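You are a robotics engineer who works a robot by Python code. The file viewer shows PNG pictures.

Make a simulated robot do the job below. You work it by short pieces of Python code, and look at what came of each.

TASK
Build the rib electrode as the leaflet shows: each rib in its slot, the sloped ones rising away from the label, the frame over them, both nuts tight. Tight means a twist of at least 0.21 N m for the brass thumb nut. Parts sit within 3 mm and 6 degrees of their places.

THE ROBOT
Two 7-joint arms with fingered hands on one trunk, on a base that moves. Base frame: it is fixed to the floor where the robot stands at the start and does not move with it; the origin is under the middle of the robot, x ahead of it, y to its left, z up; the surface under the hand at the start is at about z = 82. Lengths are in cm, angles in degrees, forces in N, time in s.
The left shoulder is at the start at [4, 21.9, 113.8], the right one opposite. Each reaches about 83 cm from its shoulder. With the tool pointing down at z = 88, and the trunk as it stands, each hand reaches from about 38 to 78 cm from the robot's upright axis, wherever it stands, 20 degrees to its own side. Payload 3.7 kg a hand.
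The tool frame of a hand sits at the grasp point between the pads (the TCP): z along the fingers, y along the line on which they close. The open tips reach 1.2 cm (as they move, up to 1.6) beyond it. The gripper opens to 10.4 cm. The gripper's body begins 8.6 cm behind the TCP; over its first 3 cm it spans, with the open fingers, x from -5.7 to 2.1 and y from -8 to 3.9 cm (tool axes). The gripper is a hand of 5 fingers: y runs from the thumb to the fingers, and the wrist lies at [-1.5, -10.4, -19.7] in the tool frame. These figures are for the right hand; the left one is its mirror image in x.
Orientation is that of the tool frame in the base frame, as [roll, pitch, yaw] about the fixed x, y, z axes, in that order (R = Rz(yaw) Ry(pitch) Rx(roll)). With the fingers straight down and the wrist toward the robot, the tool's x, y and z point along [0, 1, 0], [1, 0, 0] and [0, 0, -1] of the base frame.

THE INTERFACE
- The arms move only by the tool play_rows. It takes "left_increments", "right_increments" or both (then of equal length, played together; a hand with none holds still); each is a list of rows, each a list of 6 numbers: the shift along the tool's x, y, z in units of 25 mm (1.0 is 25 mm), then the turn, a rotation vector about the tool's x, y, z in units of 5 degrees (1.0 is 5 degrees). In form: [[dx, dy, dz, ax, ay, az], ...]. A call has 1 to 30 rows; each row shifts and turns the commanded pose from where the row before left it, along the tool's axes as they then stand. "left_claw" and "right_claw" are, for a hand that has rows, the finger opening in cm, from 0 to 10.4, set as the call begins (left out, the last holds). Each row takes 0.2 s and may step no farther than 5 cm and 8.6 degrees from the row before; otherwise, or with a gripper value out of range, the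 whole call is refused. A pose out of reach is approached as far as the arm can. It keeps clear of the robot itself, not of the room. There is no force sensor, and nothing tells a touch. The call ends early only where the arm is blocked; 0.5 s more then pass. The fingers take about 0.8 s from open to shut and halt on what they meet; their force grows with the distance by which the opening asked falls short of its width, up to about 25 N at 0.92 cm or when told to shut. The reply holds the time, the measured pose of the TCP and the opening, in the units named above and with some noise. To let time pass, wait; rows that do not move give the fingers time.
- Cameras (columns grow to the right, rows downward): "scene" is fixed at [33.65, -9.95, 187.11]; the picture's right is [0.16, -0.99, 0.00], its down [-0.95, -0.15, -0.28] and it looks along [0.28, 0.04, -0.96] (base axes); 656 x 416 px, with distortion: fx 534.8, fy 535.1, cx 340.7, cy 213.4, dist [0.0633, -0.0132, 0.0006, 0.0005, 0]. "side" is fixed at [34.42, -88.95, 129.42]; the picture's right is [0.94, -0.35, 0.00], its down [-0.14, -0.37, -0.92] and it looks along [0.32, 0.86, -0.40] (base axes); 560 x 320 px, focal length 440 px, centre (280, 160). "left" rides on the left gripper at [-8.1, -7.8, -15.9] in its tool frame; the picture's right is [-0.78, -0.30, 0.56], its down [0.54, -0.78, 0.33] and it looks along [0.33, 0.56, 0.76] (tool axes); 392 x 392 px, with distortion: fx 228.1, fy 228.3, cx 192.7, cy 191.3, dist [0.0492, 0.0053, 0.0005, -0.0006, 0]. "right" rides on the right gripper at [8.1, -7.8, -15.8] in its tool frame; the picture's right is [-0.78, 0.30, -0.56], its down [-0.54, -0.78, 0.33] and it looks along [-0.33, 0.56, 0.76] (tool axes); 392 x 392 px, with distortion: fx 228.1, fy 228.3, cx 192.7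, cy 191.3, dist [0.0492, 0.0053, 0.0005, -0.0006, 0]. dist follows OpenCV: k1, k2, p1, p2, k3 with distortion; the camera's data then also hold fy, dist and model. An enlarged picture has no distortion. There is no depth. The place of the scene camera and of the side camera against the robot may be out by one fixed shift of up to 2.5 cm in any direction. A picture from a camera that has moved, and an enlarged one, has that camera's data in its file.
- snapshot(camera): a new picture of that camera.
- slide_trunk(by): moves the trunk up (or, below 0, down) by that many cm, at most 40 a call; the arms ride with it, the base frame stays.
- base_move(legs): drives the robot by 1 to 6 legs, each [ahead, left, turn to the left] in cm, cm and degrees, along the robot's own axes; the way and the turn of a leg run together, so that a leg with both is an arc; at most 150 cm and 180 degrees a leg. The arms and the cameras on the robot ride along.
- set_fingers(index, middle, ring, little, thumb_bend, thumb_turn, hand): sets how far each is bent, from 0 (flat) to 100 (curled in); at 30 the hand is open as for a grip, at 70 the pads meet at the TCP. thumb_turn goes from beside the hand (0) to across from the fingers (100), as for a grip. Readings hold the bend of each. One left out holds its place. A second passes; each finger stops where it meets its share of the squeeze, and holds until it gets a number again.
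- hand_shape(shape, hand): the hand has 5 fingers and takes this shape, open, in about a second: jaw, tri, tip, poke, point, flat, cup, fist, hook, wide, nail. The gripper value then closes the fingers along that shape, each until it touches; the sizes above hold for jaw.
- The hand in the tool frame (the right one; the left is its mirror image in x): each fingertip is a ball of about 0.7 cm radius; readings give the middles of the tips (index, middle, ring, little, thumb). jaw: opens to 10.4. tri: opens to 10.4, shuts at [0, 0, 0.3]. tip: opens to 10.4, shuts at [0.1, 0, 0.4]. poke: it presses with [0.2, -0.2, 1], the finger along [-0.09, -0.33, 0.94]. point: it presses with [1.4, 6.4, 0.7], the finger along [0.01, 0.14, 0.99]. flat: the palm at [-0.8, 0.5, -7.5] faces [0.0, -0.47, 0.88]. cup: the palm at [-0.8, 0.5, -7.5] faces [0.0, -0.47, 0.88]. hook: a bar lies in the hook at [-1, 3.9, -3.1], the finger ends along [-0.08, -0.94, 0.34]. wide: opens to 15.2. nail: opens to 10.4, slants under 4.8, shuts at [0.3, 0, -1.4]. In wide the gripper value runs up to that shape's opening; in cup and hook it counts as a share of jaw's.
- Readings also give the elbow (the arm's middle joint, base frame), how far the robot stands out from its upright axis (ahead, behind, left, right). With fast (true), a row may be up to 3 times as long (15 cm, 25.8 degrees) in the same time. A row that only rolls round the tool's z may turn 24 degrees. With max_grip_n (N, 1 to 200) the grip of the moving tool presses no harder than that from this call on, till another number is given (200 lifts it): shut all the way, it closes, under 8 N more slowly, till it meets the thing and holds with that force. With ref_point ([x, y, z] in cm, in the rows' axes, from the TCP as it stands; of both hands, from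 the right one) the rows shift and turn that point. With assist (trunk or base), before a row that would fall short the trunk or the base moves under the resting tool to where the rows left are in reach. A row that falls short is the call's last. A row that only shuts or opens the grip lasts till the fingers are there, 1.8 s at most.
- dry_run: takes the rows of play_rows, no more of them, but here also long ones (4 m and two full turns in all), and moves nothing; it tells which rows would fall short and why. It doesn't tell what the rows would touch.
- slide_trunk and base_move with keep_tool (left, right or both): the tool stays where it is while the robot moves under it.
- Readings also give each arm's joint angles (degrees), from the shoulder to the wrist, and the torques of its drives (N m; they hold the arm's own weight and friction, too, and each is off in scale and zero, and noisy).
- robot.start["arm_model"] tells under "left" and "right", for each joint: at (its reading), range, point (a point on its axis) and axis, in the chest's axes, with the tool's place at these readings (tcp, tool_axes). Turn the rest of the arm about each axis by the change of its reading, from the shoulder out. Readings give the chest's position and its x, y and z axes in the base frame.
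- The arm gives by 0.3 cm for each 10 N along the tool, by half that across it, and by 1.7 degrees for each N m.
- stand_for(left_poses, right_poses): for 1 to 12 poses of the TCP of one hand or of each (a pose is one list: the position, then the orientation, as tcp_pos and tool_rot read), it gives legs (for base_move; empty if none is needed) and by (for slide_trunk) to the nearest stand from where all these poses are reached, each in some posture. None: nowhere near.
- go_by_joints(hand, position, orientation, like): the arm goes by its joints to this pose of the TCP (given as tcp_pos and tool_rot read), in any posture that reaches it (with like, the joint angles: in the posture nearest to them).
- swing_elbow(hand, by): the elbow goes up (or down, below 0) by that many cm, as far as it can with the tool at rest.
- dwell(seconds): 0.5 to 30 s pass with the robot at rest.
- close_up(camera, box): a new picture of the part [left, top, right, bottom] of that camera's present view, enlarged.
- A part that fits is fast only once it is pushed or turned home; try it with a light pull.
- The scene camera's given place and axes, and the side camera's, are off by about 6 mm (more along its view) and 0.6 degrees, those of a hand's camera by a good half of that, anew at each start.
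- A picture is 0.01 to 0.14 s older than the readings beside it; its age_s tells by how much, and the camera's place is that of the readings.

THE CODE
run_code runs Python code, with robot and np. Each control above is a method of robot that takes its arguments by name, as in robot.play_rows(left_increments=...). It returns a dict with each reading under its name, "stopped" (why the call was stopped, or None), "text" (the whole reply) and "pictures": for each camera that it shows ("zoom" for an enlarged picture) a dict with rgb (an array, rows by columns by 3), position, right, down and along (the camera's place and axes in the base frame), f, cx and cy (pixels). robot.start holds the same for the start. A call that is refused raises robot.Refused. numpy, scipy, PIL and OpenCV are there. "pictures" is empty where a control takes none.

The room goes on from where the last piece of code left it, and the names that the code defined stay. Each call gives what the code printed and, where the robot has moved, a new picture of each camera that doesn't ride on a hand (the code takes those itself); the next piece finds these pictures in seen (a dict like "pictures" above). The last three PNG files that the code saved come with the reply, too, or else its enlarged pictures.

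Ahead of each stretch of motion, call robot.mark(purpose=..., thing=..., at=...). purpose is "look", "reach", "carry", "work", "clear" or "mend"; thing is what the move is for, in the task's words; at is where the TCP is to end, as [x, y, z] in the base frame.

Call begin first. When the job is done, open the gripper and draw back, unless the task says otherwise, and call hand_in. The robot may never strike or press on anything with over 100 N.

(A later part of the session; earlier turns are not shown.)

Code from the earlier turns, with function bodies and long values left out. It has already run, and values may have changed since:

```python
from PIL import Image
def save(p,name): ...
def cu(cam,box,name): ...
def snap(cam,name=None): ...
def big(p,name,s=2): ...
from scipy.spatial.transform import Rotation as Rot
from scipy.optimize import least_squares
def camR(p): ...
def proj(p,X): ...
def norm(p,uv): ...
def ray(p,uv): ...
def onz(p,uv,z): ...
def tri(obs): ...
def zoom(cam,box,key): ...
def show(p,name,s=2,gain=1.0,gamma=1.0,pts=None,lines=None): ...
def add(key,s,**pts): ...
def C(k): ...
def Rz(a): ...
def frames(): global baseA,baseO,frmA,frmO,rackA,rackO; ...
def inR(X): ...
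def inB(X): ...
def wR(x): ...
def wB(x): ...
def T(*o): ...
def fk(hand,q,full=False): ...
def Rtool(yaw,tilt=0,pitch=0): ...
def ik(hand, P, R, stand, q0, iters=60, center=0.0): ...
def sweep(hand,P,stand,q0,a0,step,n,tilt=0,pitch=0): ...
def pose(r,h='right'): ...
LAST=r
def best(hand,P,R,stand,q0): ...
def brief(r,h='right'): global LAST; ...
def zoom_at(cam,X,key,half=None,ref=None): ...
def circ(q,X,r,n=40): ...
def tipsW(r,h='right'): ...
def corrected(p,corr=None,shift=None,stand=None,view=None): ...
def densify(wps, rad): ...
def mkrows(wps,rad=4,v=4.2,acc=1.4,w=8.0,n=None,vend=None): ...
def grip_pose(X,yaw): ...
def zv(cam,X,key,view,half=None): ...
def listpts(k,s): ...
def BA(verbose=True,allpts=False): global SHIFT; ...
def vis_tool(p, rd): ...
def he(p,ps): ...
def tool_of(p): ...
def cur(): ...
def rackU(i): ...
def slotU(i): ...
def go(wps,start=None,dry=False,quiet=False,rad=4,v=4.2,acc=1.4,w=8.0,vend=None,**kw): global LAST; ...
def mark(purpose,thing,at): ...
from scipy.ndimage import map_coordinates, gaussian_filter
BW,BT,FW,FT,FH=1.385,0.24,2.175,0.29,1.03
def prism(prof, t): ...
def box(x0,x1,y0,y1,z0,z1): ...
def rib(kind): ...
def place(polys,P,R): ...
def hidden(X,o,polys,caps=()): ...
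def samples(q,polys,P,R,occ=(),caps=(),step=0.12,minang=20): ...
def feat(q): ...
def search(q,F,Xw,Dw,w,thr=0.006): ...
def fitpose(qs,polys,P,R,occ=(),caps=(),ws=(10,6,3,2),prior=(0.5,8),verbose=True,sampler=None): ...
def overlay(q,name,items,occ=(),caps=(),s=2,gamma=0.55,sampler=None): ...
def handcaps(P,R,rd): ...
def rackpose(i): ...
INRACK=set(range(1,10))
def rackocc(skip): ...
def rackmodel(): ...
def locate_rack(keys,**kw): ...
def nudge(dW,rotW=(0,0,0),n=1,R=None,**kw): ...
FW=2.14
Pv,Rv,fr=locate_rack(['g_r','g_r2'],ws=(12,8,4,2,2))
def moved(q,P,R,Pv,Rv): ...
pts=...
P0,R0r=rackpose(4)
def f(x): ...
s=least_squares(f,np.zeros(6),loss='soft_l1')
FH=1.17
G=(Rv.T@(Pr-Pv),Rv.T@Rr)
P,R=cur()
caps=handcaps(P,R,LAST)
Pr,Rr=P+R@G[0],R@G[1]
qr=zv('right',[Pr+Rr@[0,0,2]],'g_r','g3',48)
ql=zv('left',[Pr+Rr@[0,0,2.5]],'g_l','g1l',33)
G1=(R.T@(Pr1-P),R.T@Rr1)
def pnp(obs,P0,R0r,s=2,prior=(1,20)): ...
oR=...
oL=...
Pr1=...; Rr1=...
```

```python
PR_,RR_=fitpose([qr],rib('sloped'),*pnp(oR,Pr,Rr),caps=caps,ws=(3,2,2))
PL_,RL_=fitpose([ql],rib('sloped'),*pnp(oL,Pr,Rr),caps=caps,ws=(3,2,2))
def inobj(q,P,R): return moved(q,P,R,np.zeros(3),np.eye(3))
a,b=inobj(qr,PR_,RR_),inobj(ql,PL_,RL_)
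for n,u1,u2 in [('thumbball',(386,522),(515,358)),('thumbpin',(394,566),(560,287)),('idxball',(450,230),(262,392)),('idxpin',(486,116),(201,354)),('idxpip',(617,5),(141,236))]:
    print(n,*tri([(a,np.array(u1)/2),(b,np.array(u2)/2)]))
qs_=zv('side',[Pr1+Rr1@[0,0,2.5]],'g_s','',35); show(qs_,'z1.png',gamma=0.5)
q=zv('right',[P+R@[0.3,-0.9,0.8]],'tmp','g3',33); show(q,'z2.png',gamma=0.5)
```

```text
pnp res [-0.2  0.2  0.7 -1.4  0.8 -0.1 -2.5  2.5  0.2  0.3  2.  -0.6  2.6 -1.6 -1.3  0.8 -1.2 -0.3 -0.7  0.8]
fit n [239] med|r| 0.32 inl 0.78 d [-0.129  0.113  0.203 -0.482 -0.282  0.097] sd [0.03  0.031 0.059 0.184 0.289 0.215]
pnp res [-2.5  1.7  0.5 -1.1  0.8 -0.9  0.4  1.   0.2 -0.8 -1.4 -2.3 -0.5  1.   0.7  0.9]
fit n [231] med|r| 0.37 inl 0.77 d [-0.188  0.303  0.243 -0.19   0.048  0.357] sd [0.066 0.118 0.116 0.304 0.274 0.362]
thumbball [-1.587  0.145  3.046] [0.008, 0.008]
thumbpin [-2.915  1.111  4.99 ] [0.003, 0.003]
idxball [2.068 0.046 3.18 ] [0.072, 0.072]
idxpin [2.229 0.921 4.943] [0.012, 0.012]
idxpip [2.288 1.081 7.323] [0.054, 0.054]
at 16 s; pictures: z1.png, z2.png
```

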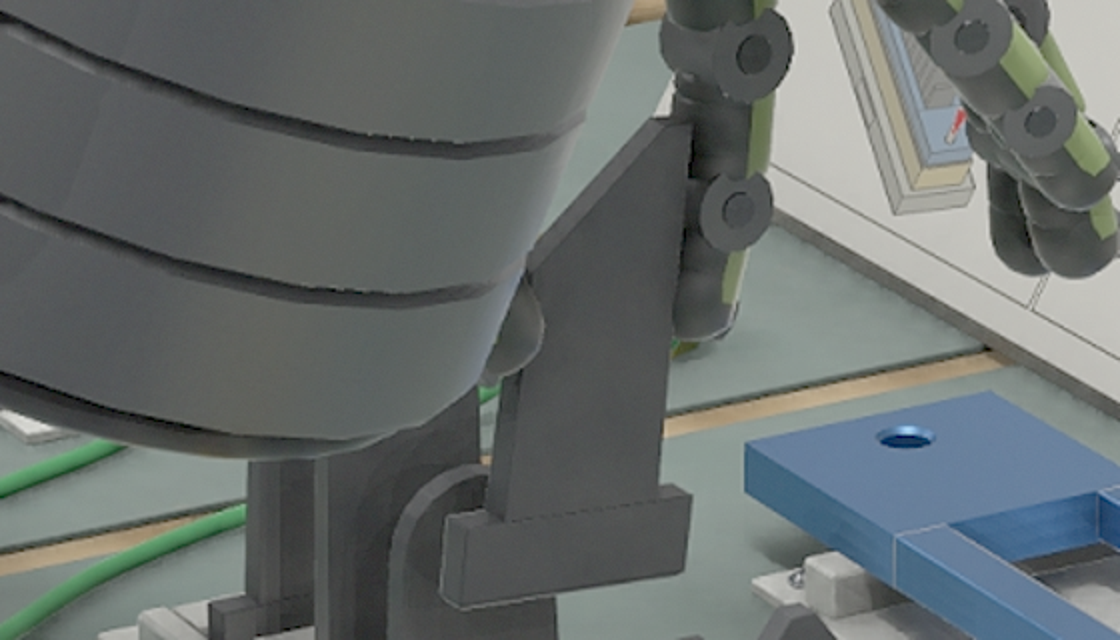

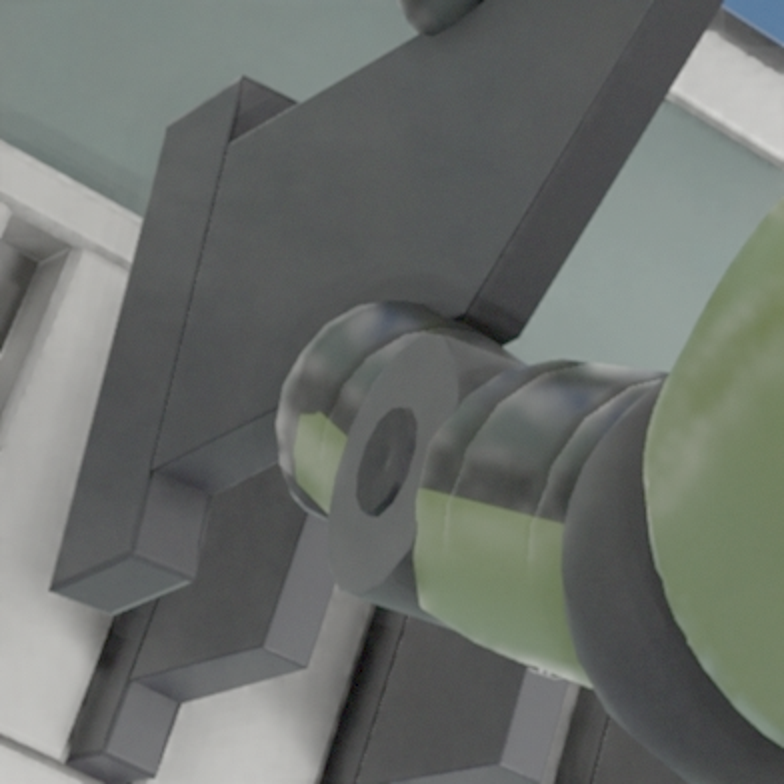

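```python
G=(np.array([0.72,0.11,3.55]),R.T@RR_)
BZ=84.97; SEAT=85.12
def tool_for(Pr,Rr,G): 
    Rt=Rr@G[1].T; return Pr-Rt@G[0],Rt
def slotpose(i,dz=0,flip=False): return wB([0,slotU(i),SEAT+dz]),Rz(baseA)
Pt,Rt=tool_for(*slotpose(5,2.5),G)
mark('carry','sloped rib',tool_for(*slotpose(5),G)[0])
wps=[(P+[0,0,6],R),(Pt+[0,0,6],Rt),(Pt,Rt)]
rows=go(wps,start=(P,R),rad=3,dry=True,vend=0.8)
```

```text
18 every row is in reach
right fingertips at the last pose, as now bent (base frame): [[63.1, -35.1, 90.7], [68.3, -36.5, 92.1], [68.1, -38.3, 92.6], [66.9, -40.1, 94.4], [59.5, -35.7, 90.7]]
at 16 s; pictures: scene, side
```

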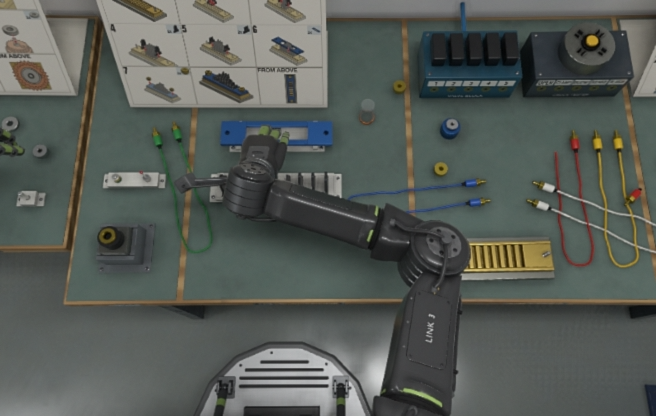

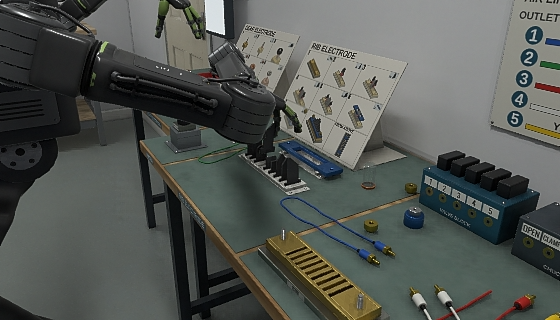

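```python
r=go(wps,start=(P,R),rad=3,vend=0.8)
P,R=cur(); caps=handcaps(P,R,LAST); Pr,Rr=P+R@G[0],R@G[1]
qr=zv('right',[Pr+Rr@[0,0,1]],'b_r','b1',55); qs_=zv('side',[Pr+Rr@[0,0,1.5]],'b_s','',47); qc=zv('scene',[Pr],'b_c','',55)
overlay(qr,'z1.png',[(rib('sloped'),Pr,Rr)],caps=caps,gamma=0.7)
overlay(qs_,'z2.png',[(rib('sloped'),Pr,Rr)],caps=caps,gamma=0.6)
overlay(qc,'z3.png',[(rib('sloped'),Pr,Rr)],caps=caps,s=1,gamma=0.7)
```

```text
t 20.7 stopped None | pos [60.36, -35.95, 91.08] rot [173.9, 1.1, 93.9] w 2.24 fingers [50.0, 18.0, 18.0, 18.0, 74.0, 100.0]
 tips [0.75, 2.96, 0.83] [0.27, -0.7, 0.27] mid [-1.09, 8.0, -0.12] q [54.8, 102.7, -82.7, 122.7, -140.3, 30.8, -121.8] elbow [25.01, -50.25, 123.07]
 tau [4.37, 6.48, 5.71, 0.3, -0.45, -0.49, 0.0] base [15.49, 2.43, 9.7] chest [15.94, 2.47, 119.88]
18 rows; err [-0.169  0.075  0.015] [0.096 0.302 0.028]
at 21 s; pictures: scene, side, z1.png, z2.png, z3.png
```

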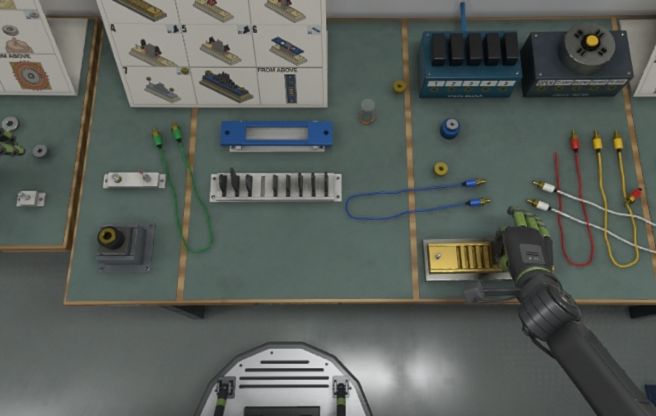

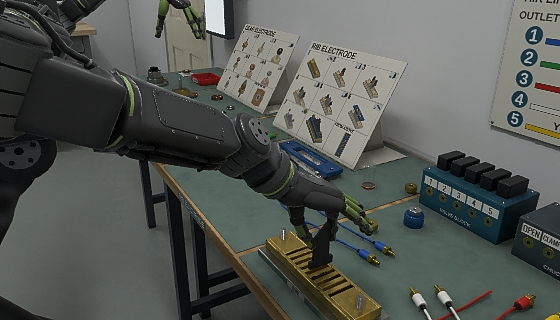

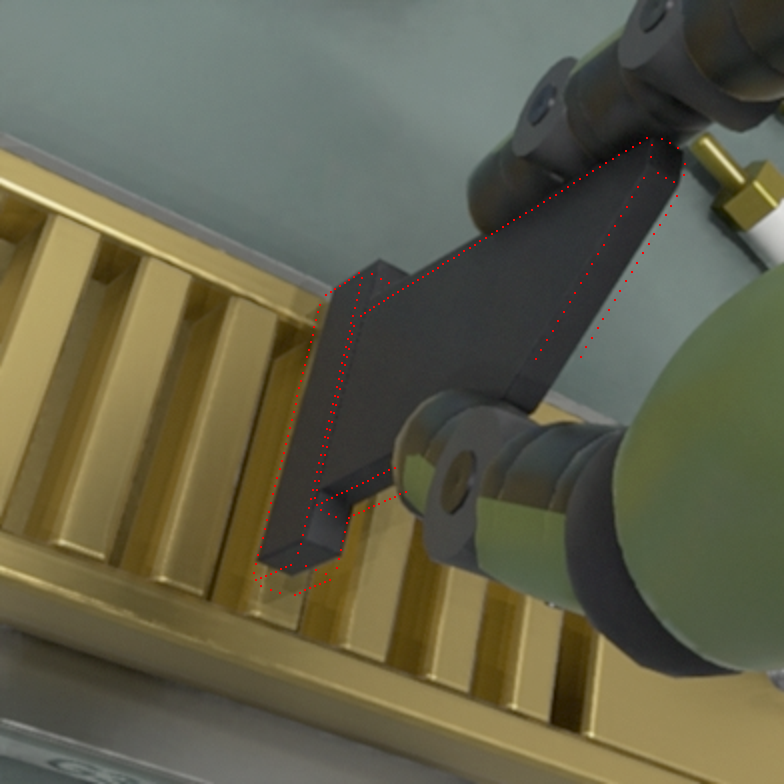

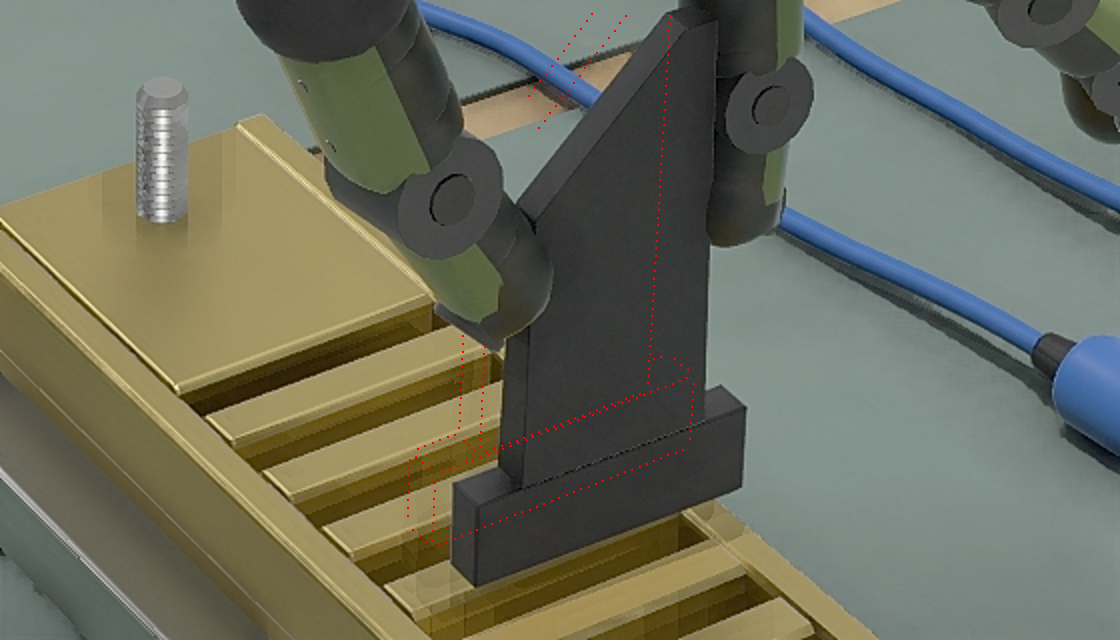

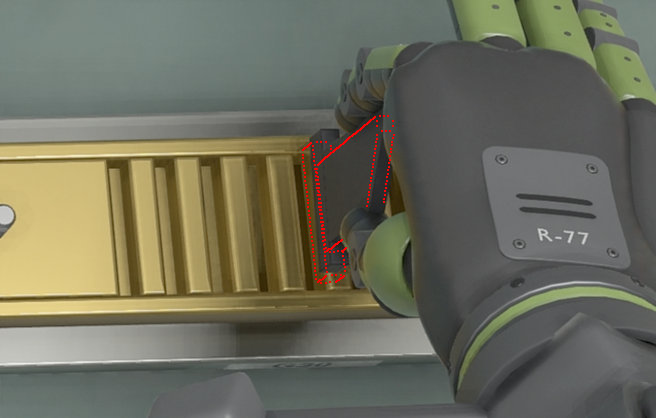

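```python
oS=[(qs_,(477,587),[-FW,-FT,-FH]),(qs_,(743,488),[FW,-FT,-FH]),(qs_,(746,406),[FW,-FT,0]),(qs_,(478,503),[-FW,-FT,0]),(qs_,(454,483),[-FW,FT,0]),(qs_,(717,17),[BW,-BT,6.36]),(qs_,(535,221),[-BW,-BT,4.16])]
oC=[(qc,(323*2,129*2),[FW,FT,0]),(qc,(338*2,128*2),[FW,-FT,0])]
P1,R1=pnp(oS+oC,Pr,Rr)
def rep(P1,R1,i): 
    d=inB(P1)-[0,slotU(i),SEAT]; a=Rot.from_matrix(Rz(baseA).T@R1).as_rotvec(degrees=True); b=inB(P1+R1@[0,0,-FH])-[0,slotU(i),BZ]
    print('rib vs seat (v,u,z)',d,'rot',a,'| foot bottom vs slot mouth',b)
rep(P1,R1,5)
def baseocc(): 
    o=place([box(-2.84,2.84,-11.76,11.76,82,BZ-0.02)],baseO,Rz(baseA))
    for i,(k,Pp,Rp) in INBASE.items(): o+=place(rib(k),Pp,Rp)
    return o
INBASE={}
P1,R1=fitpose([qs_,qc],rib('sloped'),P1,R1,caps=handcaps(P,R,LAST),ws=(4,3,2,2)); rep(P1,R1,5)
def base_samples(q,polys,P,R,occ=(),caps=()):
    X=[];D=[]
    def seg(A,B,st=0.2):
        A,B=np.array(A,float),np.array(B,float); L=np.linalg.norm(B-A); n=max(1,int(L/st)-1)
        for t in (np.arange(n)+1)/(n+1): X.append(A+(B-A)*t); D.append((B-A)/L)
    for i in range(1,10):
        for s in(-1,1): seg([-2.215,slotU(i)+s*0.355,0],[2.215,slotU(i)+s*0.355,0]); seg([s*2.215,slotU(i)-.355,0],[s*2.215,slotU(i)+.355,0])
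    for s in(-1,1): seg([s*2.84,-11.76,0],[s*2.84,11.76,0]); seg([-2.84,s*11.76,0],[2.84,s*11.76,0])
    X,D=np.array(X),np.array(D); Xw=X@R.T+P
    k=~hidden(Xw,q['position'],occ,caps); uv=proj(q,Xw); H,Wd=q['rgb'].shape[:2]
    k&=(uv[:,0]>6)&(uv[:,0]<Wd-6)&(uv[:,1]>6)&(uv[:,1]<H-6)
    return X[k],D[k],np.ones(k.sum())
bp=(None,baseO+[0,0,BZ],Rz(baseA)); oc=place(rib('sloped'),P1,R1)
overlay(qs_,'z1.png',[(rib('sloped'),P1,R1),bp],occ=oc,caps=caps,gamma=0.6)
overlay(qc,'z2.png',[(rib('sloped'),P1,R1),bp],occ=oc,caps=caps,gamma=0.6)
overlay(qr,'z3.png',[(rib('sloped'),P1,R1),bp],occ=oc,caps=caps,gamma=0.6)
```

```text
pnp res [ 0.1 -4.  -0.3 -1.2 -0.   3.8  0.7  1.3  0.9 -0.1 -0.1  0.7 -0.6 -0.9 -2.1 -0.2  1.2  1.2]
rib vs seat (v,u,z) [ 0.388 -0.245  1.976] rot [-1.112  0.118 -2.912] | foot bottom vs slot mouth [ 0.385 -0.267  0.956]
fit n [197, 147] med|r| 0.34 inl 0.83 d [-0.033  0.028  0.01   0.552  0.486  0.824] sd [0.009 0.004 0.008 0.104 0.144 0.217]
rib vs seat (v,u,z) [ 0.357 -0.215  1.985] rot [-0.547  0.598 -2.093] | foot bottom vs slot mouth [ 0.345 -0.226  0.965]
at 21 s; pictures: z1.png, z2.png, z3.png
```

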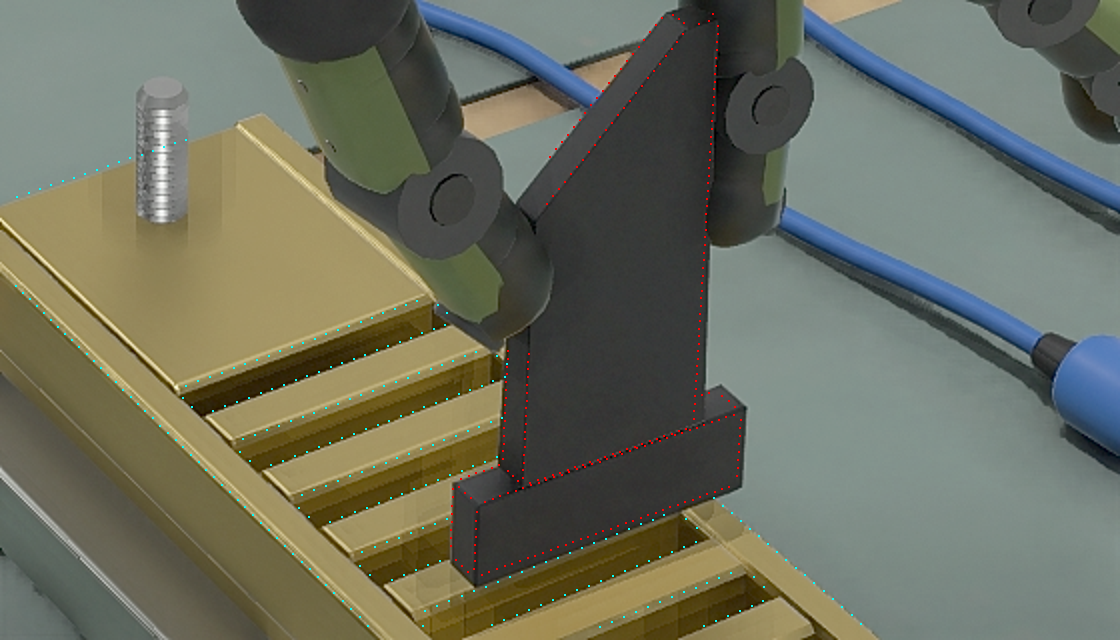

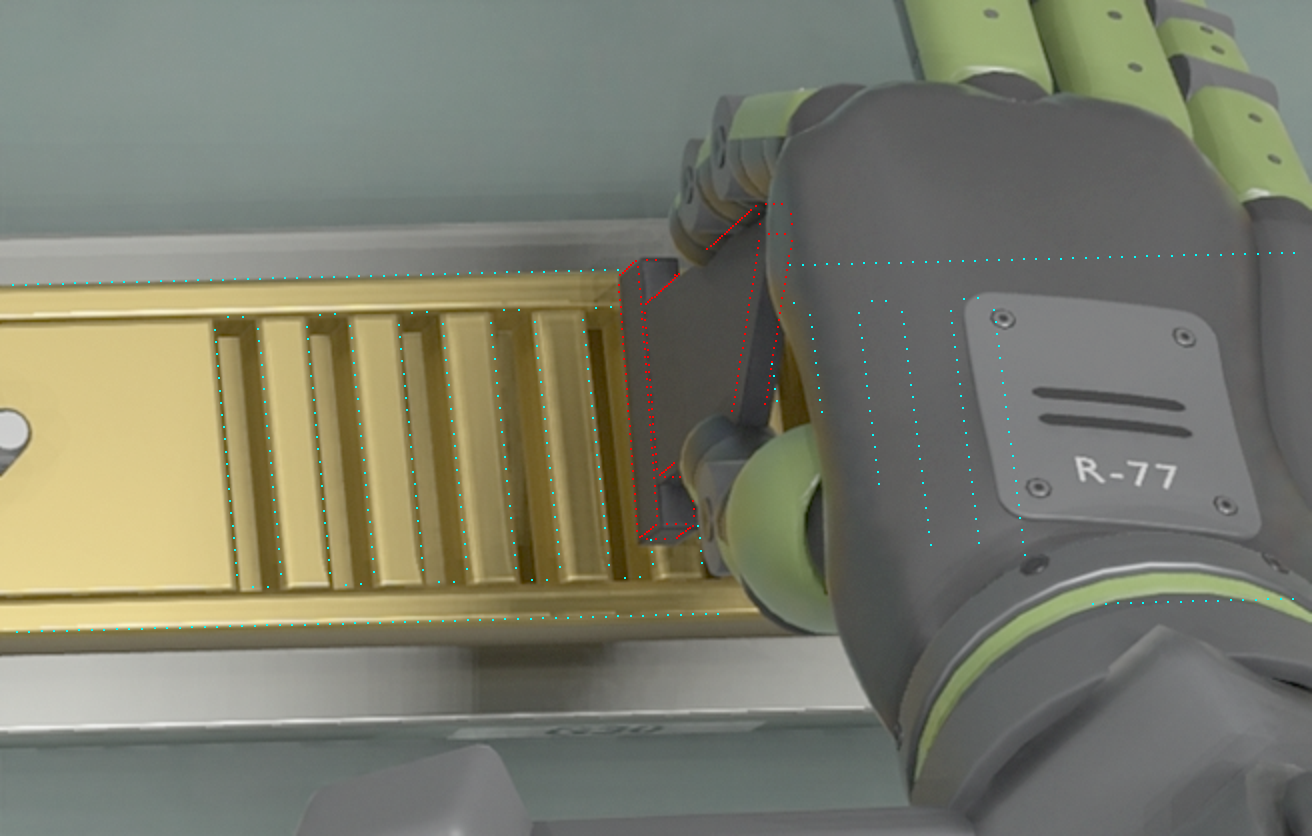

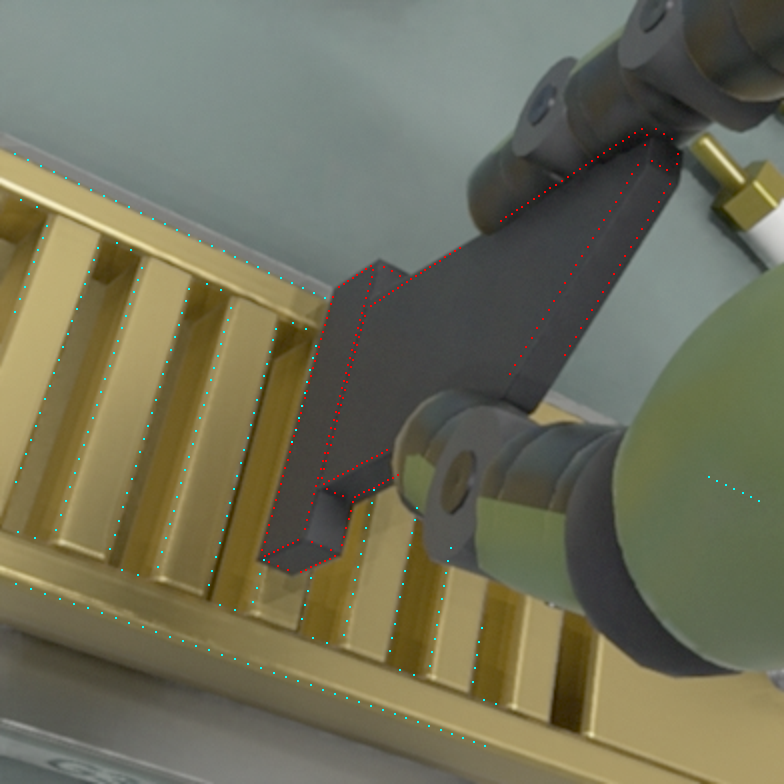

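```python
def fitdims(qs,kind,P0,R0r,caps):
    M=[]
    for q in qs:
        F=feat(q); polys=rib(kind); m_=[]
        for j in(0,1):
            X,D,W=samples(q,[polys[j]],P0,R0r,place([polys[1-j]],P0,R0r),caps)
            m,n,ok,g=search(q,F,X@R0r.T+P0,D@R0r.T,3); M.append((q,j,X[ok],m[ok],n[ok],W[ok]*np.minimum(1,g[ok]/0.02)**.5))
    def res(x):
        Rr=R0r@Rot.from_rotvec(np.radians(x[3:6])).as_matrix(); sc=[1+x[6:9],1+x[9:12]]
        return np.concatenate([((proj(q,(X*sc[j])@Rr.T+P0+x[:3])-m)*n).sum(1)*W for q,j,X,m,n,W in M]+[x[6:]/0.1])
    s=least_squares(res,np.zeros(12),loss='cauchy',f_scale=0.6); x=s.x
    print('med',np.median(np.abs(s.fun)),'FW,FT,FH',(1+x[6:9])*[FW,FT,FH],'BW,BT,H',(1+x[9:12])*[BW,BT,6.36])
    return P0+x[:3],R0r@Rot.from_rotvec(np.radians(x[3:6])).as_matrix()
P2,R2=fitdims([qs_,qc],'sloped',P1,R1,caps); rep(P2,R2,5)
for k,q in (('side',qs_),('scene',qc),('right',qr)):
    Pb,Rb=fitpose([q],None,baseO+[0,0,BZ],Rz(baseA),occ=oc,caps=caps+[(P+R@[-2,0,-8],P+R@[-2,-8,-16],4.5),(P+R@[-4,2,-8],P+R@[-4,4,-4],3.5)],ws=(4,3,2),prior=(0.1,0.2),sampler=base_samples); print(k,inB(Pb)-[0,0,BZ])
```

```text
med 0.45026367364391956 FW,FT,FH [2.178 0.295 1.3  ] BW,BT,H [1.442 0.251 6.303]
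rib vs seat (v,u,z) [ 0.357 -0.242  2.02 ] rot [-0.669  0.013 -2.043] | foot bottom vs slot mouth [ 0.356 -0.256  1.   ]
fit n [261] med|r| 0.28 inl 0.7 d [-0.047 -0.062  0.042 -0.252 -0.158 -0.239] sd [0.084 0.111 0.106 0.129 0.195 0.154]
side [-0.047 -0.062  0.042]
fit n [310] med|r| 0.26 inl 0.85 d [ 0.007 -0.047 -0.019 -0.006  0.438 -0.083] sd [0.022 0.027 0.096 0.183 0.383 0.078]
scene [ 0.007 -0.047 -0.019]
fit n [245] med|r| 0.53 inl 0.66 d [-0.01   0.05   0.088  0.035  2.156  0.189] sd [0.018 0.016 0.041 0.215 0.401 0.172]
right [-0.01   0.05   0.088]
at 21 s; pictures: none, as the robot has not moved
```

```python
FW,FH,BW,BT,FT=2.16,1.24,1.41,0.245,0.295
SEAT=85.17; UB=-0.02
def slotpose(i,dz=0): return wB([0,slotU(i)+UB,SEAT+dz]),Rz(baseA)
def rep(P1,R1,i): 
    d=inB(P1)-[0,slotU(i)+UB,SEAT]; a=Rot.from_matrix(Rz(baseA).T@R1).as_rotvec(degrees=True); b=inB(P1+R1@[0,0,-FH])-[0,slotU(i)+UB,BZ]
    print('rib vs seat (v,u,z)',d,'rot',a,'| foot bottom vs slot mouth',b)
def move_obj(P1,R1,targets,**kw):
    P,R=cur(); g=(R.T@(P1-P),R.T@R1); wps=[tool_for(a,b,g) for a,b in targets]
    return go(wps,start=(P,R),**kw)
def measure(kind,Pr,Rr,i,ws=(8,5,3,2,2),img=True,cams=('side','scene'),flip=False):
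    P,R=cur(); caps=handcaps(P,R,LAST)+[(P+R@[-2,0,-8],P+R@[-2,-8,-16],4.0)]; qs=[]
    for c in cams: qs.append(zv(c,[Pr+Rr@[0,0,1.5 if c=='side' else 0.5]],'b_'+c,'bx',{'side':47,'scene':55,'right':48}[c]))
    P1,R1=fitpose(qs,rib(kind),Pr,Rr,occ=baseocc(),caps=caps,ws=ws); rep(P1,R1,i)
    if img:
        oc=baseocc()[1:]+place(rib(kind),P1,R1)
        for n,q in enumerate(qs): 
            overlay(q,f'z{n+1}.png',[(rib(kind),P1,R1),(None,baseO+[0,0,BZ],Rz(baseA))],occ=oc,caps=caps,gamma=0.6)
            if q['cam']=='scene': Image.open(f'z{n+1}.png').crop((400,150,912,686)).save(f'z{n+1}.png')
    return P1,R1
P1,R1=fitpose([qs_,qc],rib('sloped'),P2,R2,caps=caps,ws=(3,2,2)); rep(P1,R1,5)
tg=slotpose(5,1.04+0.3)
r=move_obj(P1,R1,[tg],v=0.6,acc=0.3)
P1,R1=measure('sloped',*tg,5)
```

```text
fit n [252, 194] med|r| 0.42 inl 0.71 d [-0.014 -0.    -0.004  0.743 -0.178 -0.056] sd [0.009 0.004 0.007 0.091 0.147 0.205]
rib vs seat (v,u,z) [ 0.342 -0.222  1.966] rot [ 0.071 -0.179 -2.098] | foot bottom vs slot mouth [ 0.346 -0.22   0.926]
t 21.5 stopped None | pos [59.98, -35.75, 90.61] rot [174.0, 1.1, 95.7] w 2.24 fingers [50.0, 18.0, 18.0, 18.0, 74.0, 100.0]
 tips [0.75, 2.96, 0.83] [0.27, -0.7, 0.27] mid [-1.09, 8.0, -0.12] q [54.1, 102.9, -83.4, 122.4, -140.8, 28.5, -123.0] elbow [24.92, -50.24, 123.23]
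 tau [3.71, 6.12, 5.83, -0.34, -0.41, -0.64, -0.05] base [15.49, 2.43, 9.7] chest [15.93, 2.47, 119.88]
3 rows; err [ 0.143 -0.022 -0.008] [ 0.151 -0.298 -0.229]
fit n [217, 175] med|r| 0.47 inl 0.67 d [ 0.025  0.063  0.079  0.734 -1.01  -1.827] sd [0.008 0.006 0.008 0.129 0.143 0.21 ]
rib vs seat (v,u,z) [0.025 0.063 1.419] rot [ 0.734 -1.01  -1.827] | foot bottom vs slot mouth [0.047 0.078 0.379]
at 22 s; pictures: scene, side, z1.png, z2.png
```

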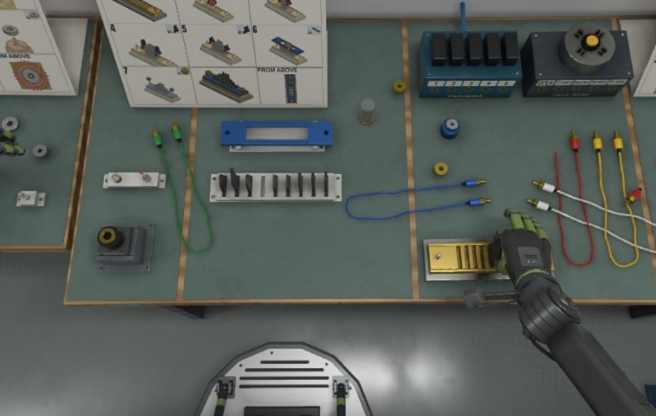

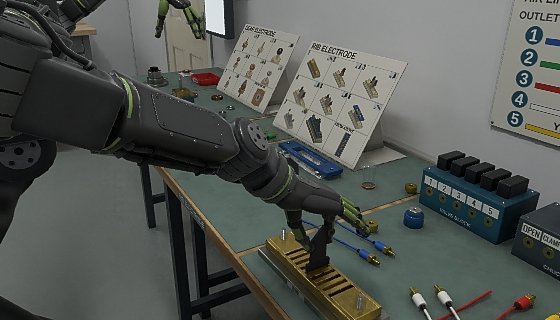

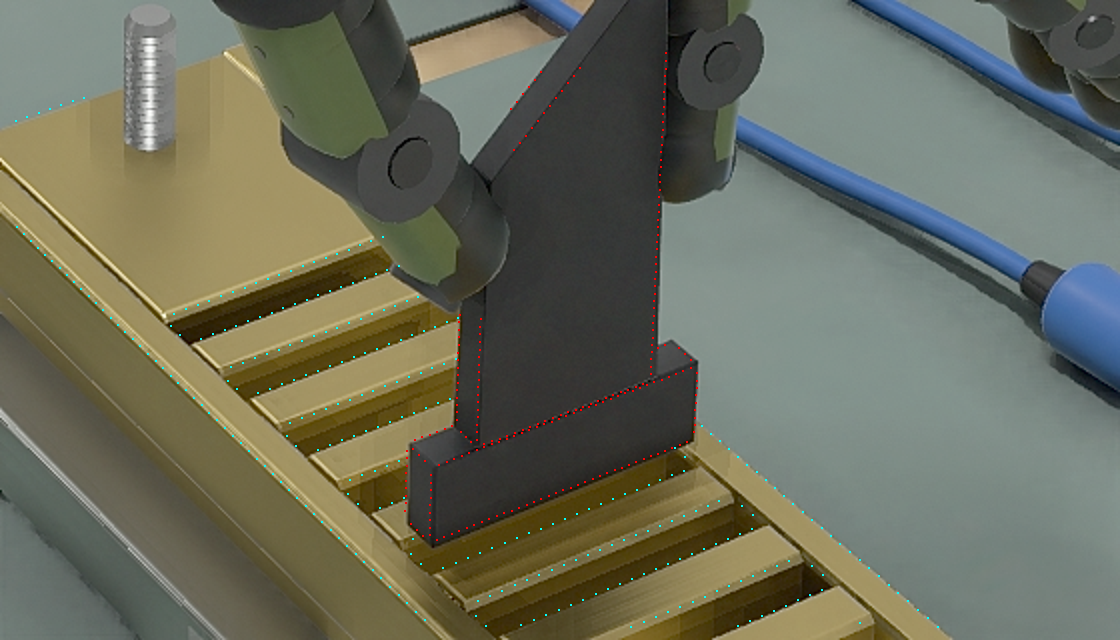

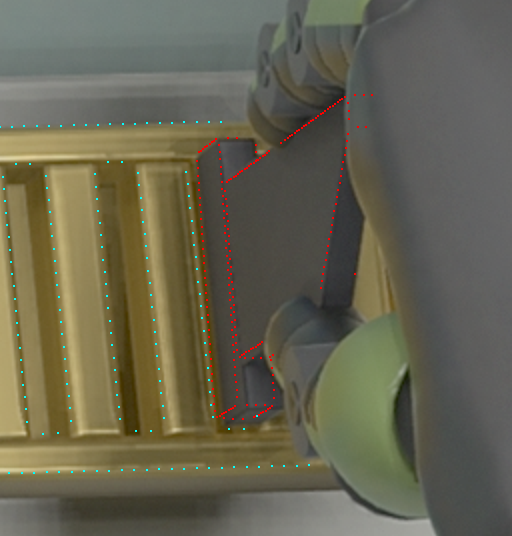

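```python
def samples(q,polys,P,R,occ=(),caps=(),step=0.1,minang=20):
    o=q['position']; ol=R.T@(o-P); X=[]; D=[]; W=[]
    for b in polys:
        fr=b['N'][:,:3]@ol-b['N'][:,3]>0; cen=b['V'].mean(0)
        for i,j,f1,f2 in b['E']:
            if not(fr[f1] or fr[f2]): continue
            sil=fr[f1]!=fr[f2]
            if not sil and b['N'][f1,:3]@b['N'][f2,:3]>np.cos(np.radians(minang)): continue
            A,B=b['V'][i],b['V'][j]; L=np.linalg.norm(B-A); n=max(1,int(L/step)-1); d=(B-A)/L
            if np.cross(A-ol,d)@(cen-A)>0: d=-d   # so that the image normal points outward
            for t in (np.arange(n)+1)/(n+1): X.append(A+(B-A)*t); D.append(d); W.append(1.0 if sil else 0.6)
    X,D,W=np.array(X),np.array(D),np.array(W); Xw=X@R.T+P; own=place(polys,P,R)
    # an outline with more of the same part behind it counts as an inner edge
    nw=np.cross(Xw-o,D@R.T); nw/=np.linalg.norm(nw,axis=1)[:,None]; Y=Xw+nw*0.04; v=(Y-o)/np.linalg.norm(Y-o,axis=1)[:,None]
    W=np.where(hidden(Y+v*15,o,own+[b for b in occ if b.get('rib')]),0.6,W)
    k=~hidden(Xw,o,list(occ)+own,caps); uv=proj(q,Xw); H,Wd=q['rgb'].shape[:2]
    k&=(uv[:,0]>6)&(uv[:,0]<Wd-6)&(uv[:,1]>6)&(uv[:,1]<H-6)
    return X[k],D[k],W[k]
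def ribness(q):
    a=gaussian_filter(q['rgb'].astype(float),(0.7,0.7,0)); s=a.sum(2)+8; y=(a[...,0]+a[...,1]-2*a[...,2])/s; g=(a[...,1]-a[...,0])/s; bl=(a[...,2]-a[...,0])/s
    sg=lambda x:1/(1+np.exp(-np.clip(x,-30,30)))
    return sg((0.2-y)/0.04)*sg((0.04-g)/0.012)*sg((0.12-bl)/0.03)*sg((300-s)/20)
def search2(q,F,B,Xw,Dw,W,w,thr=0.004):
    uv=proj(q,Xw); t=proj(q,Xw+Dw*0.02)-uv; t/=np.linalg.norm(t,axis=1)[:,None]+1e-12; n=np.c_[-t[:,1],t[:,0]]
    s=np.arange(-w-3,w+3.01,0.5); pr=0; pb=0
    for a in(-2,-1,0,1,2):
        pts=uv[:,None,:]+s[None,:,None]*n[:,None,:]+a*t[:,None,:]-0.5; co=[pts[...,1],pts[...,0]]
        pr=pr+np.stack([map_coordinates(F[...,c],co,order=1,mode='nearest') for c in range(3)],-1)/5; pb=pb+map_coordinates(B,co,order=1,mode='nearest')/5
    g=np.zeros(pb.shape); g[:,1:-1]=np.linalg.norm(pr[:,2:]-pr[:,:-2],axis=2)/np.sqrt(3)
    I=np.arange(5,len(s)-5); pk=(g[:,I]>=g[:,I-1])&(g[:,I]>=g[:,I+1]); bi,bo=pb[:,I-5],pb[:,I+5]
    f=np.where(W[:,None]>0.8,np.clip(bi-bo,0,1),bi*bo); sc=np.sqrt(g[:,I])*pk*f*np.exp(-0.5*(s[I]/(w*0.9))**2); j=sc.argmax(1); i=j+5; a=np.arange(len(i))
    g0,g1,g2=g[a,i-1],g[a,i],g[a,i+1]; off=s[i]+0.5*np.clip(0.5*(g0-g2)/(g0-2*g1+g2-1e-9),-1,1)
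    return uv+off[:,None]*n,n,(g1>thr)&(f[a,j]>0.3)&(sc.max(1)>0),g1
def fitrib(qs,kind,P,R,occ=(),caps=(),ws=(10,6,3,2),prior=(0.5,5),verbose=True):
    polys=rib(kind); Fs=[(feat(q),ribness(q)) for q in qs]; P0,R0_=np.array(P,float),R; sp=np.r_[np.broadcast_to(prior[0],3),np.broadcast_to(prior[1],3)]; x=np.zeros(7)
    def ps(x): return P0+R0_@x[:3],R0_@Rot.from_rotvec(np.radians(x[3:6])).as_matrix()
    for w in ws:
        P,R=ps(x); M=[]
        for q,(F,B) in zip(qs,Fs):
            X,D,W=samples(q,polys,P,R,occ,caps)
            if w>6: k=W>0.8; X,D,W=X[k],D[k],W[k]
            if len(X)==0: continue
            m,n,ok,g=search2(q,F,B,X@R.T+P,D@R.T,W,w); M.append((q,X[ok],m[ok],n[ok],W[ok]*np.minimum(1,g[ok]/0.015)**0.5,W[ok]>0.8))
        def res(x):
            P,R=ps(x); return np.concatenate([(((proj(q,X@R.T+P)-m)*n).sum(1)+x[6]*sil)*W for q,X,m,n,W,sil in M if len(X)]+[x[:6]/sp,x[6:]/0.3])
        s=least_squares(res,x,loss='cauchy',f_scale=max(0.6,w/4)); x=s.x
    P,R=ps(x); r=s.fun[:-7]
    if verbose:
        cov=np.linalg.inv(s.jac.T@s.jac); print('fit n',[len(m[1]) for m in M],'med|r|',round(float(np.median(np.abs(r))),2),'inl',round(float((np.abs(r)<0.8).mean()),2),'d',x,'sd',np.sqrt(np.diag(cov))[:6])
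    return P,R
P,R=cur(); caps=handcaps(P,R,LAST)+[(P+R@[-2,0,-8],P+R@[-2,-8,-16],4.0)]
qs_,qc=C('b_side'),C('b_scene'); qr=zv('right',[tg[0]+[0,0,0.5]],'b_right','bx',48)
P1,R1=fitrib([qs_,qc],'sloped',*tg,occ=baseocc(),caps=caps,ws=(8,5,3,2,2)); rep(P1,R1,5)
P3,R3=fitrib([qr],'sloped',*tg,occ=baseocc(),caps=caps,ws=(14,8,5,3,2,2)); rep(P3,R3,5)
overlay(qc,'z1.png',[(rib('sloped'),P1,R1),(None,baseO+[0,0,BZ],Rz(baseA))],occ=place(rib('sloped'),P1,R1),caps=caps,gamma=0.6,s=4); Image.open('z1.png').crop((900,400,1700,1200)).save('z1.png')
overlay(qr,'z2.png',[(rib('sloped'),P3,R3),(None,baseO+[0,0,BZ],Rz(baseA))],occ=place(rib('sloped'),P3,R3),caps=caps,gamma=0.6)
Image.fromarray((np.vstack([ribness(qs_),ribness(qc)[:,:560]])*255).astype(np.uint8)).save('z3.png')
```

```text
fit n [254, 224] med|r| 0.29 inl 0.77 d [-0.006  0.014  0.115  0.079 -0.228  0.021  1.27 ] sd [0.006 0.004 0.007 0.102 0.156 0.175]
rib vs seat (v,u,z) [-0.006  0.014  1.455] rot [ 0.079 -0.228  0.021] | foot bottom vs slot mouth [-0.001  0.016  0.415]
fit n [261] med|r| 0.16 inl 0.89 d [ 0.193 -0.004  0.013 -0.24  -0.737  0.256  0.367] sd [0.036 0.034 0.067 0.14  0.273 0.226]
rib vs seat (v,u,z) [ 0.193 -0.004  1.353] rot [-0.24  -0.737  0.256] | foot bottom vs slot mouth [ 0.209 -0.01   0.313]
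at 22 s; pictures: z1.png, z2.png, z3.png
```

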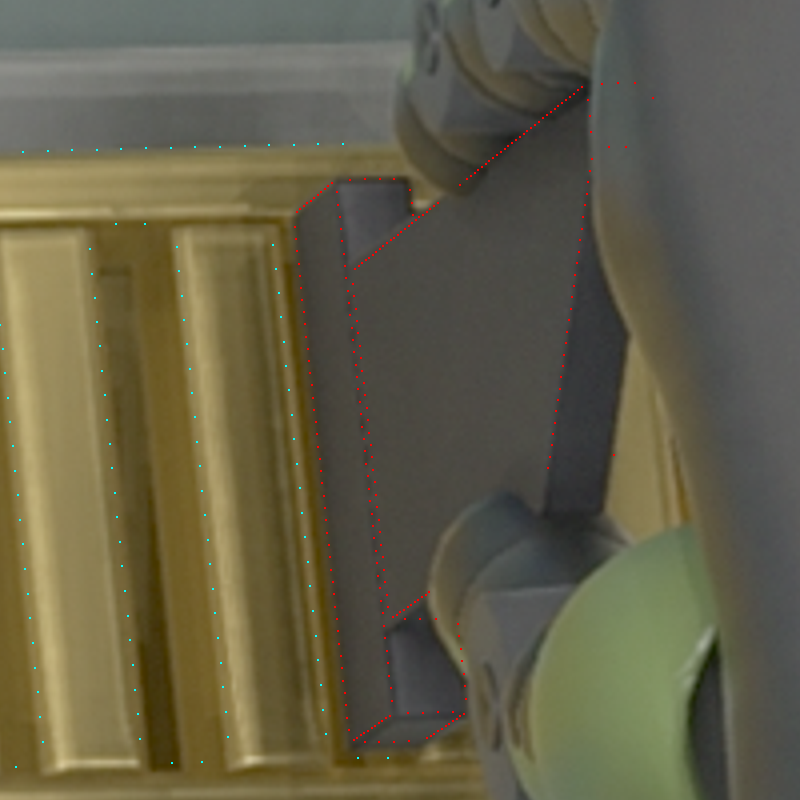

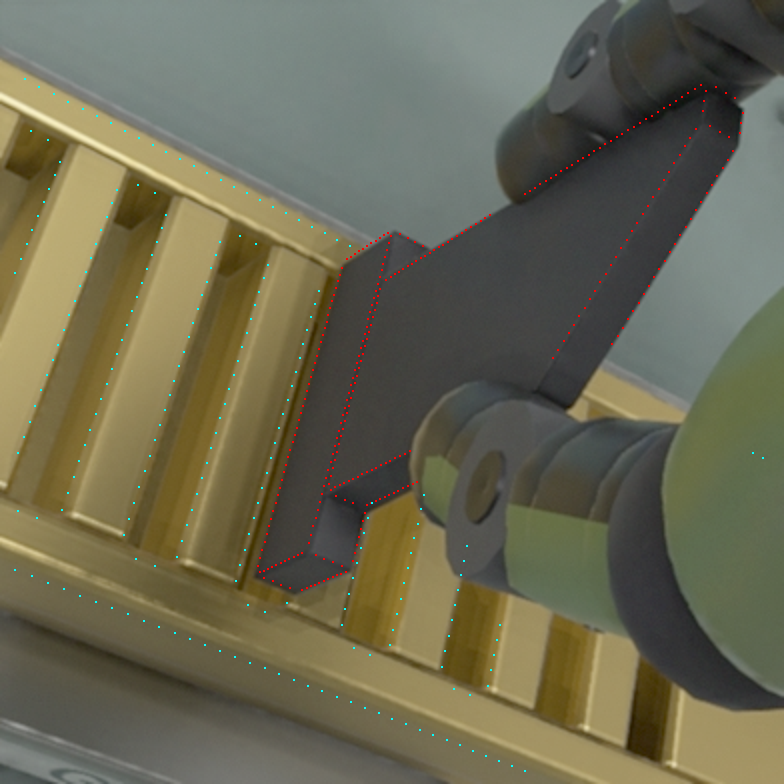

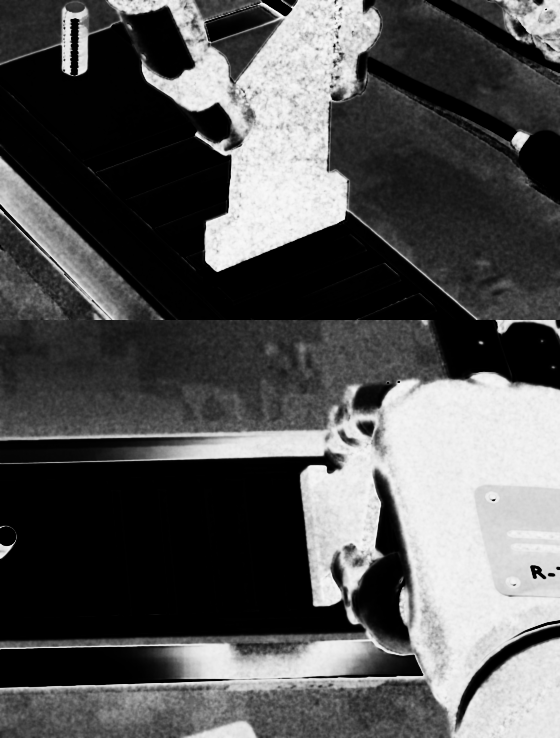

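```python
tg=slotpose(5,0.06)
r=move_obj(P1,R1,[tg],v=0.5,acc=0.25)
def measure(kind,Pr,Rr,i,ws=(8,5,3,2,2),img=True,cams=('side','scene')):
    P,R=cur(); caps=handcaps(P,R,LAST)+[(P+R@[-2,0,-8],P+R@[-2,-8,-16],4.0)]; qs=[]
    for c in cams: qs.append(zv(c,[Pr+Rr@[0,0,1.5 if c=='side' else 0.5]],'b_'+c,'bx',{'side':47,'scene':55,'right':48}[c]))
    occ=baseocc()
    P1,R1=fitrib(qs,kind,Pr,Rr,occ=occ,caps=caps,ws=ws); rep(P1,R1,i)
    if img:
        ims=[]
        for n,q in enumerate(qs): 
            overlay(q,'tmp.jpg',[(rib(kind),P1,R1)],occ=occ,caps=caps,gamma=0.6); im=Image.open('tmp.jpg'); W_,H_=im.size
            ims.append(im.crop((W_//2-280,H_//2-320,W_//2+280,H_//2+320)).copy())
        o=Image.new('RGB',(560*len(ims),640))
        for n,im in enumerate(ims): o.paste(im,(560*n,0))
        o.save('z1.png')
    return P1,R1
P1,R1=measure('sloped',*tg,5)
```

```text
t 22.6 stopped None | pos [59.99, -35.79, 88.92] rot [173.9, 1.1, 95.8] w 2.24 fingers [50.0, 18.0, 18.0, 18.0, 74.0, 100.0]
 tips [0.72, 2.94, 0.6] [0.31, -0.81, 0.33] mid [-1.09, 8.0, -0.12] q [54.2, 101.4, -86.0, 121.2, -145.7, 27.6, -119.1] elbow [25.11, -49.94, 122.44]
 tau [4.57, 6.24, 5.8, 0.35, -0.44, -0.53, 0.0] base [15.49, 2.43, 9.7] chest [15.94, 2.46, 119.88]
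4 rows; err [-0.012 -0.034 -0.082] [ 0.119 -0.192 -0.021]
fit n [177, 139] med|r| 0.43 inl 0.79 d [-0.009 -0.034 -0.096  0.097 -0.63  -0.206  1.233] sd [0.01  0.009 0.011 0.157 0.21  0.37 ]
rib vs seat (v,u,z) [-0.009 -0.034 -0.036] rot [ 0.097 -0.63  -0.206] | foot bottom vs slot mouth [ 0.005 -0.032 -1.076]
at 23 s; pictures: scene, side, z1.png
```

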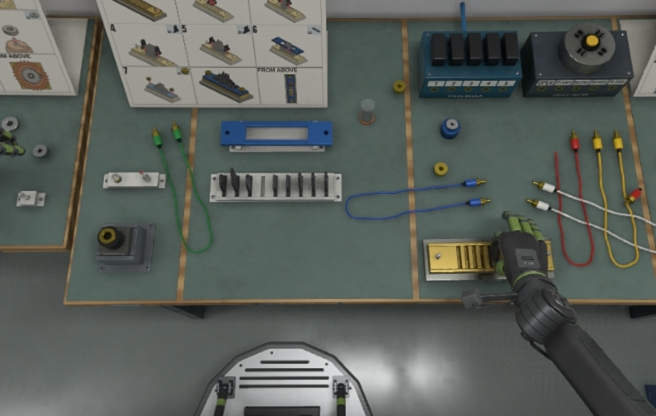

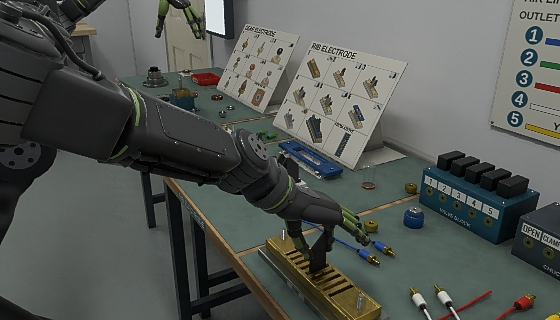

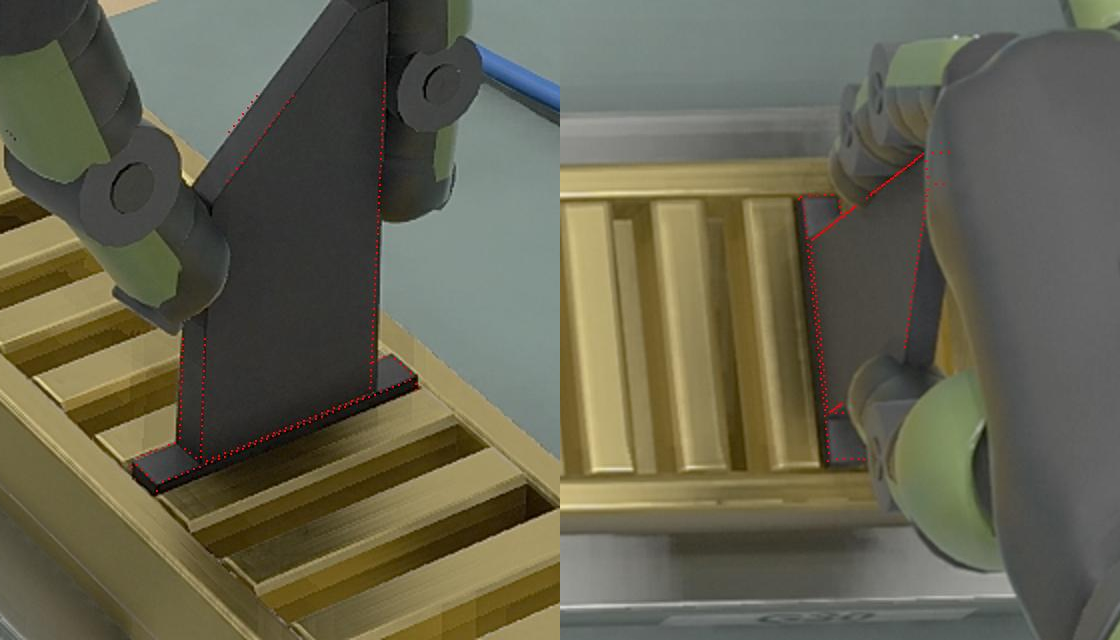

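```python
PINCH=np.array([0.56,0.15,0.82]); YAWOFF=1.5
Pg,Rg=grip_pose(wR([0,rackU(2),86.3]),rackA)
P,R=cur(); mark('clear','sloped rib',P+[0,0,7])
r=robot.set_fingers(index=48,thumb_bend=56,hand='right'); brief(r)
P1,R1=measure('sloped',*slotpose(5),5)
```

```text
t 23.9 stopped None | pos [60.0, -35.77, 88.97] rot [173.9, 1.1, 95.8] w 4.95 fingers [46.0, 18.0, 18.0, 18.0, 55.0, 99.0]
 tips [0.55, 3.81, 0.43] [0.1, -2.7, 0.22] mid [-1.09, 8.0, -0.12] q [54.2, 101.5, -86.0, 121.3, -145.7, 27.6, -119.1] elbow [25.11, -49.94, 122.44]
 tau [3.84, 6.83, 5.62, 0.07, -0.34, -0.5, -0.03] base [15.49, 2.43, 9.7] chest [15.94, 2.47, 119.88]
fit n [229, 212] med|r| 0.53 inl 0.65 d [-0.074 -0.022 -0.119 -0.328  0.579 -1.28   0.602] sd [0.009 0.013 0.014 0.187 0.202 0.296]
rib vs seat (v,u,z) [-0.074 -0.022 -0.119] rot [-0.328  0.579 -1.28 ] | foot bottom vs slot mouth [-0.086 -0.029 -1.159]
at 24 s; pictures: scene, side, z1.png
```

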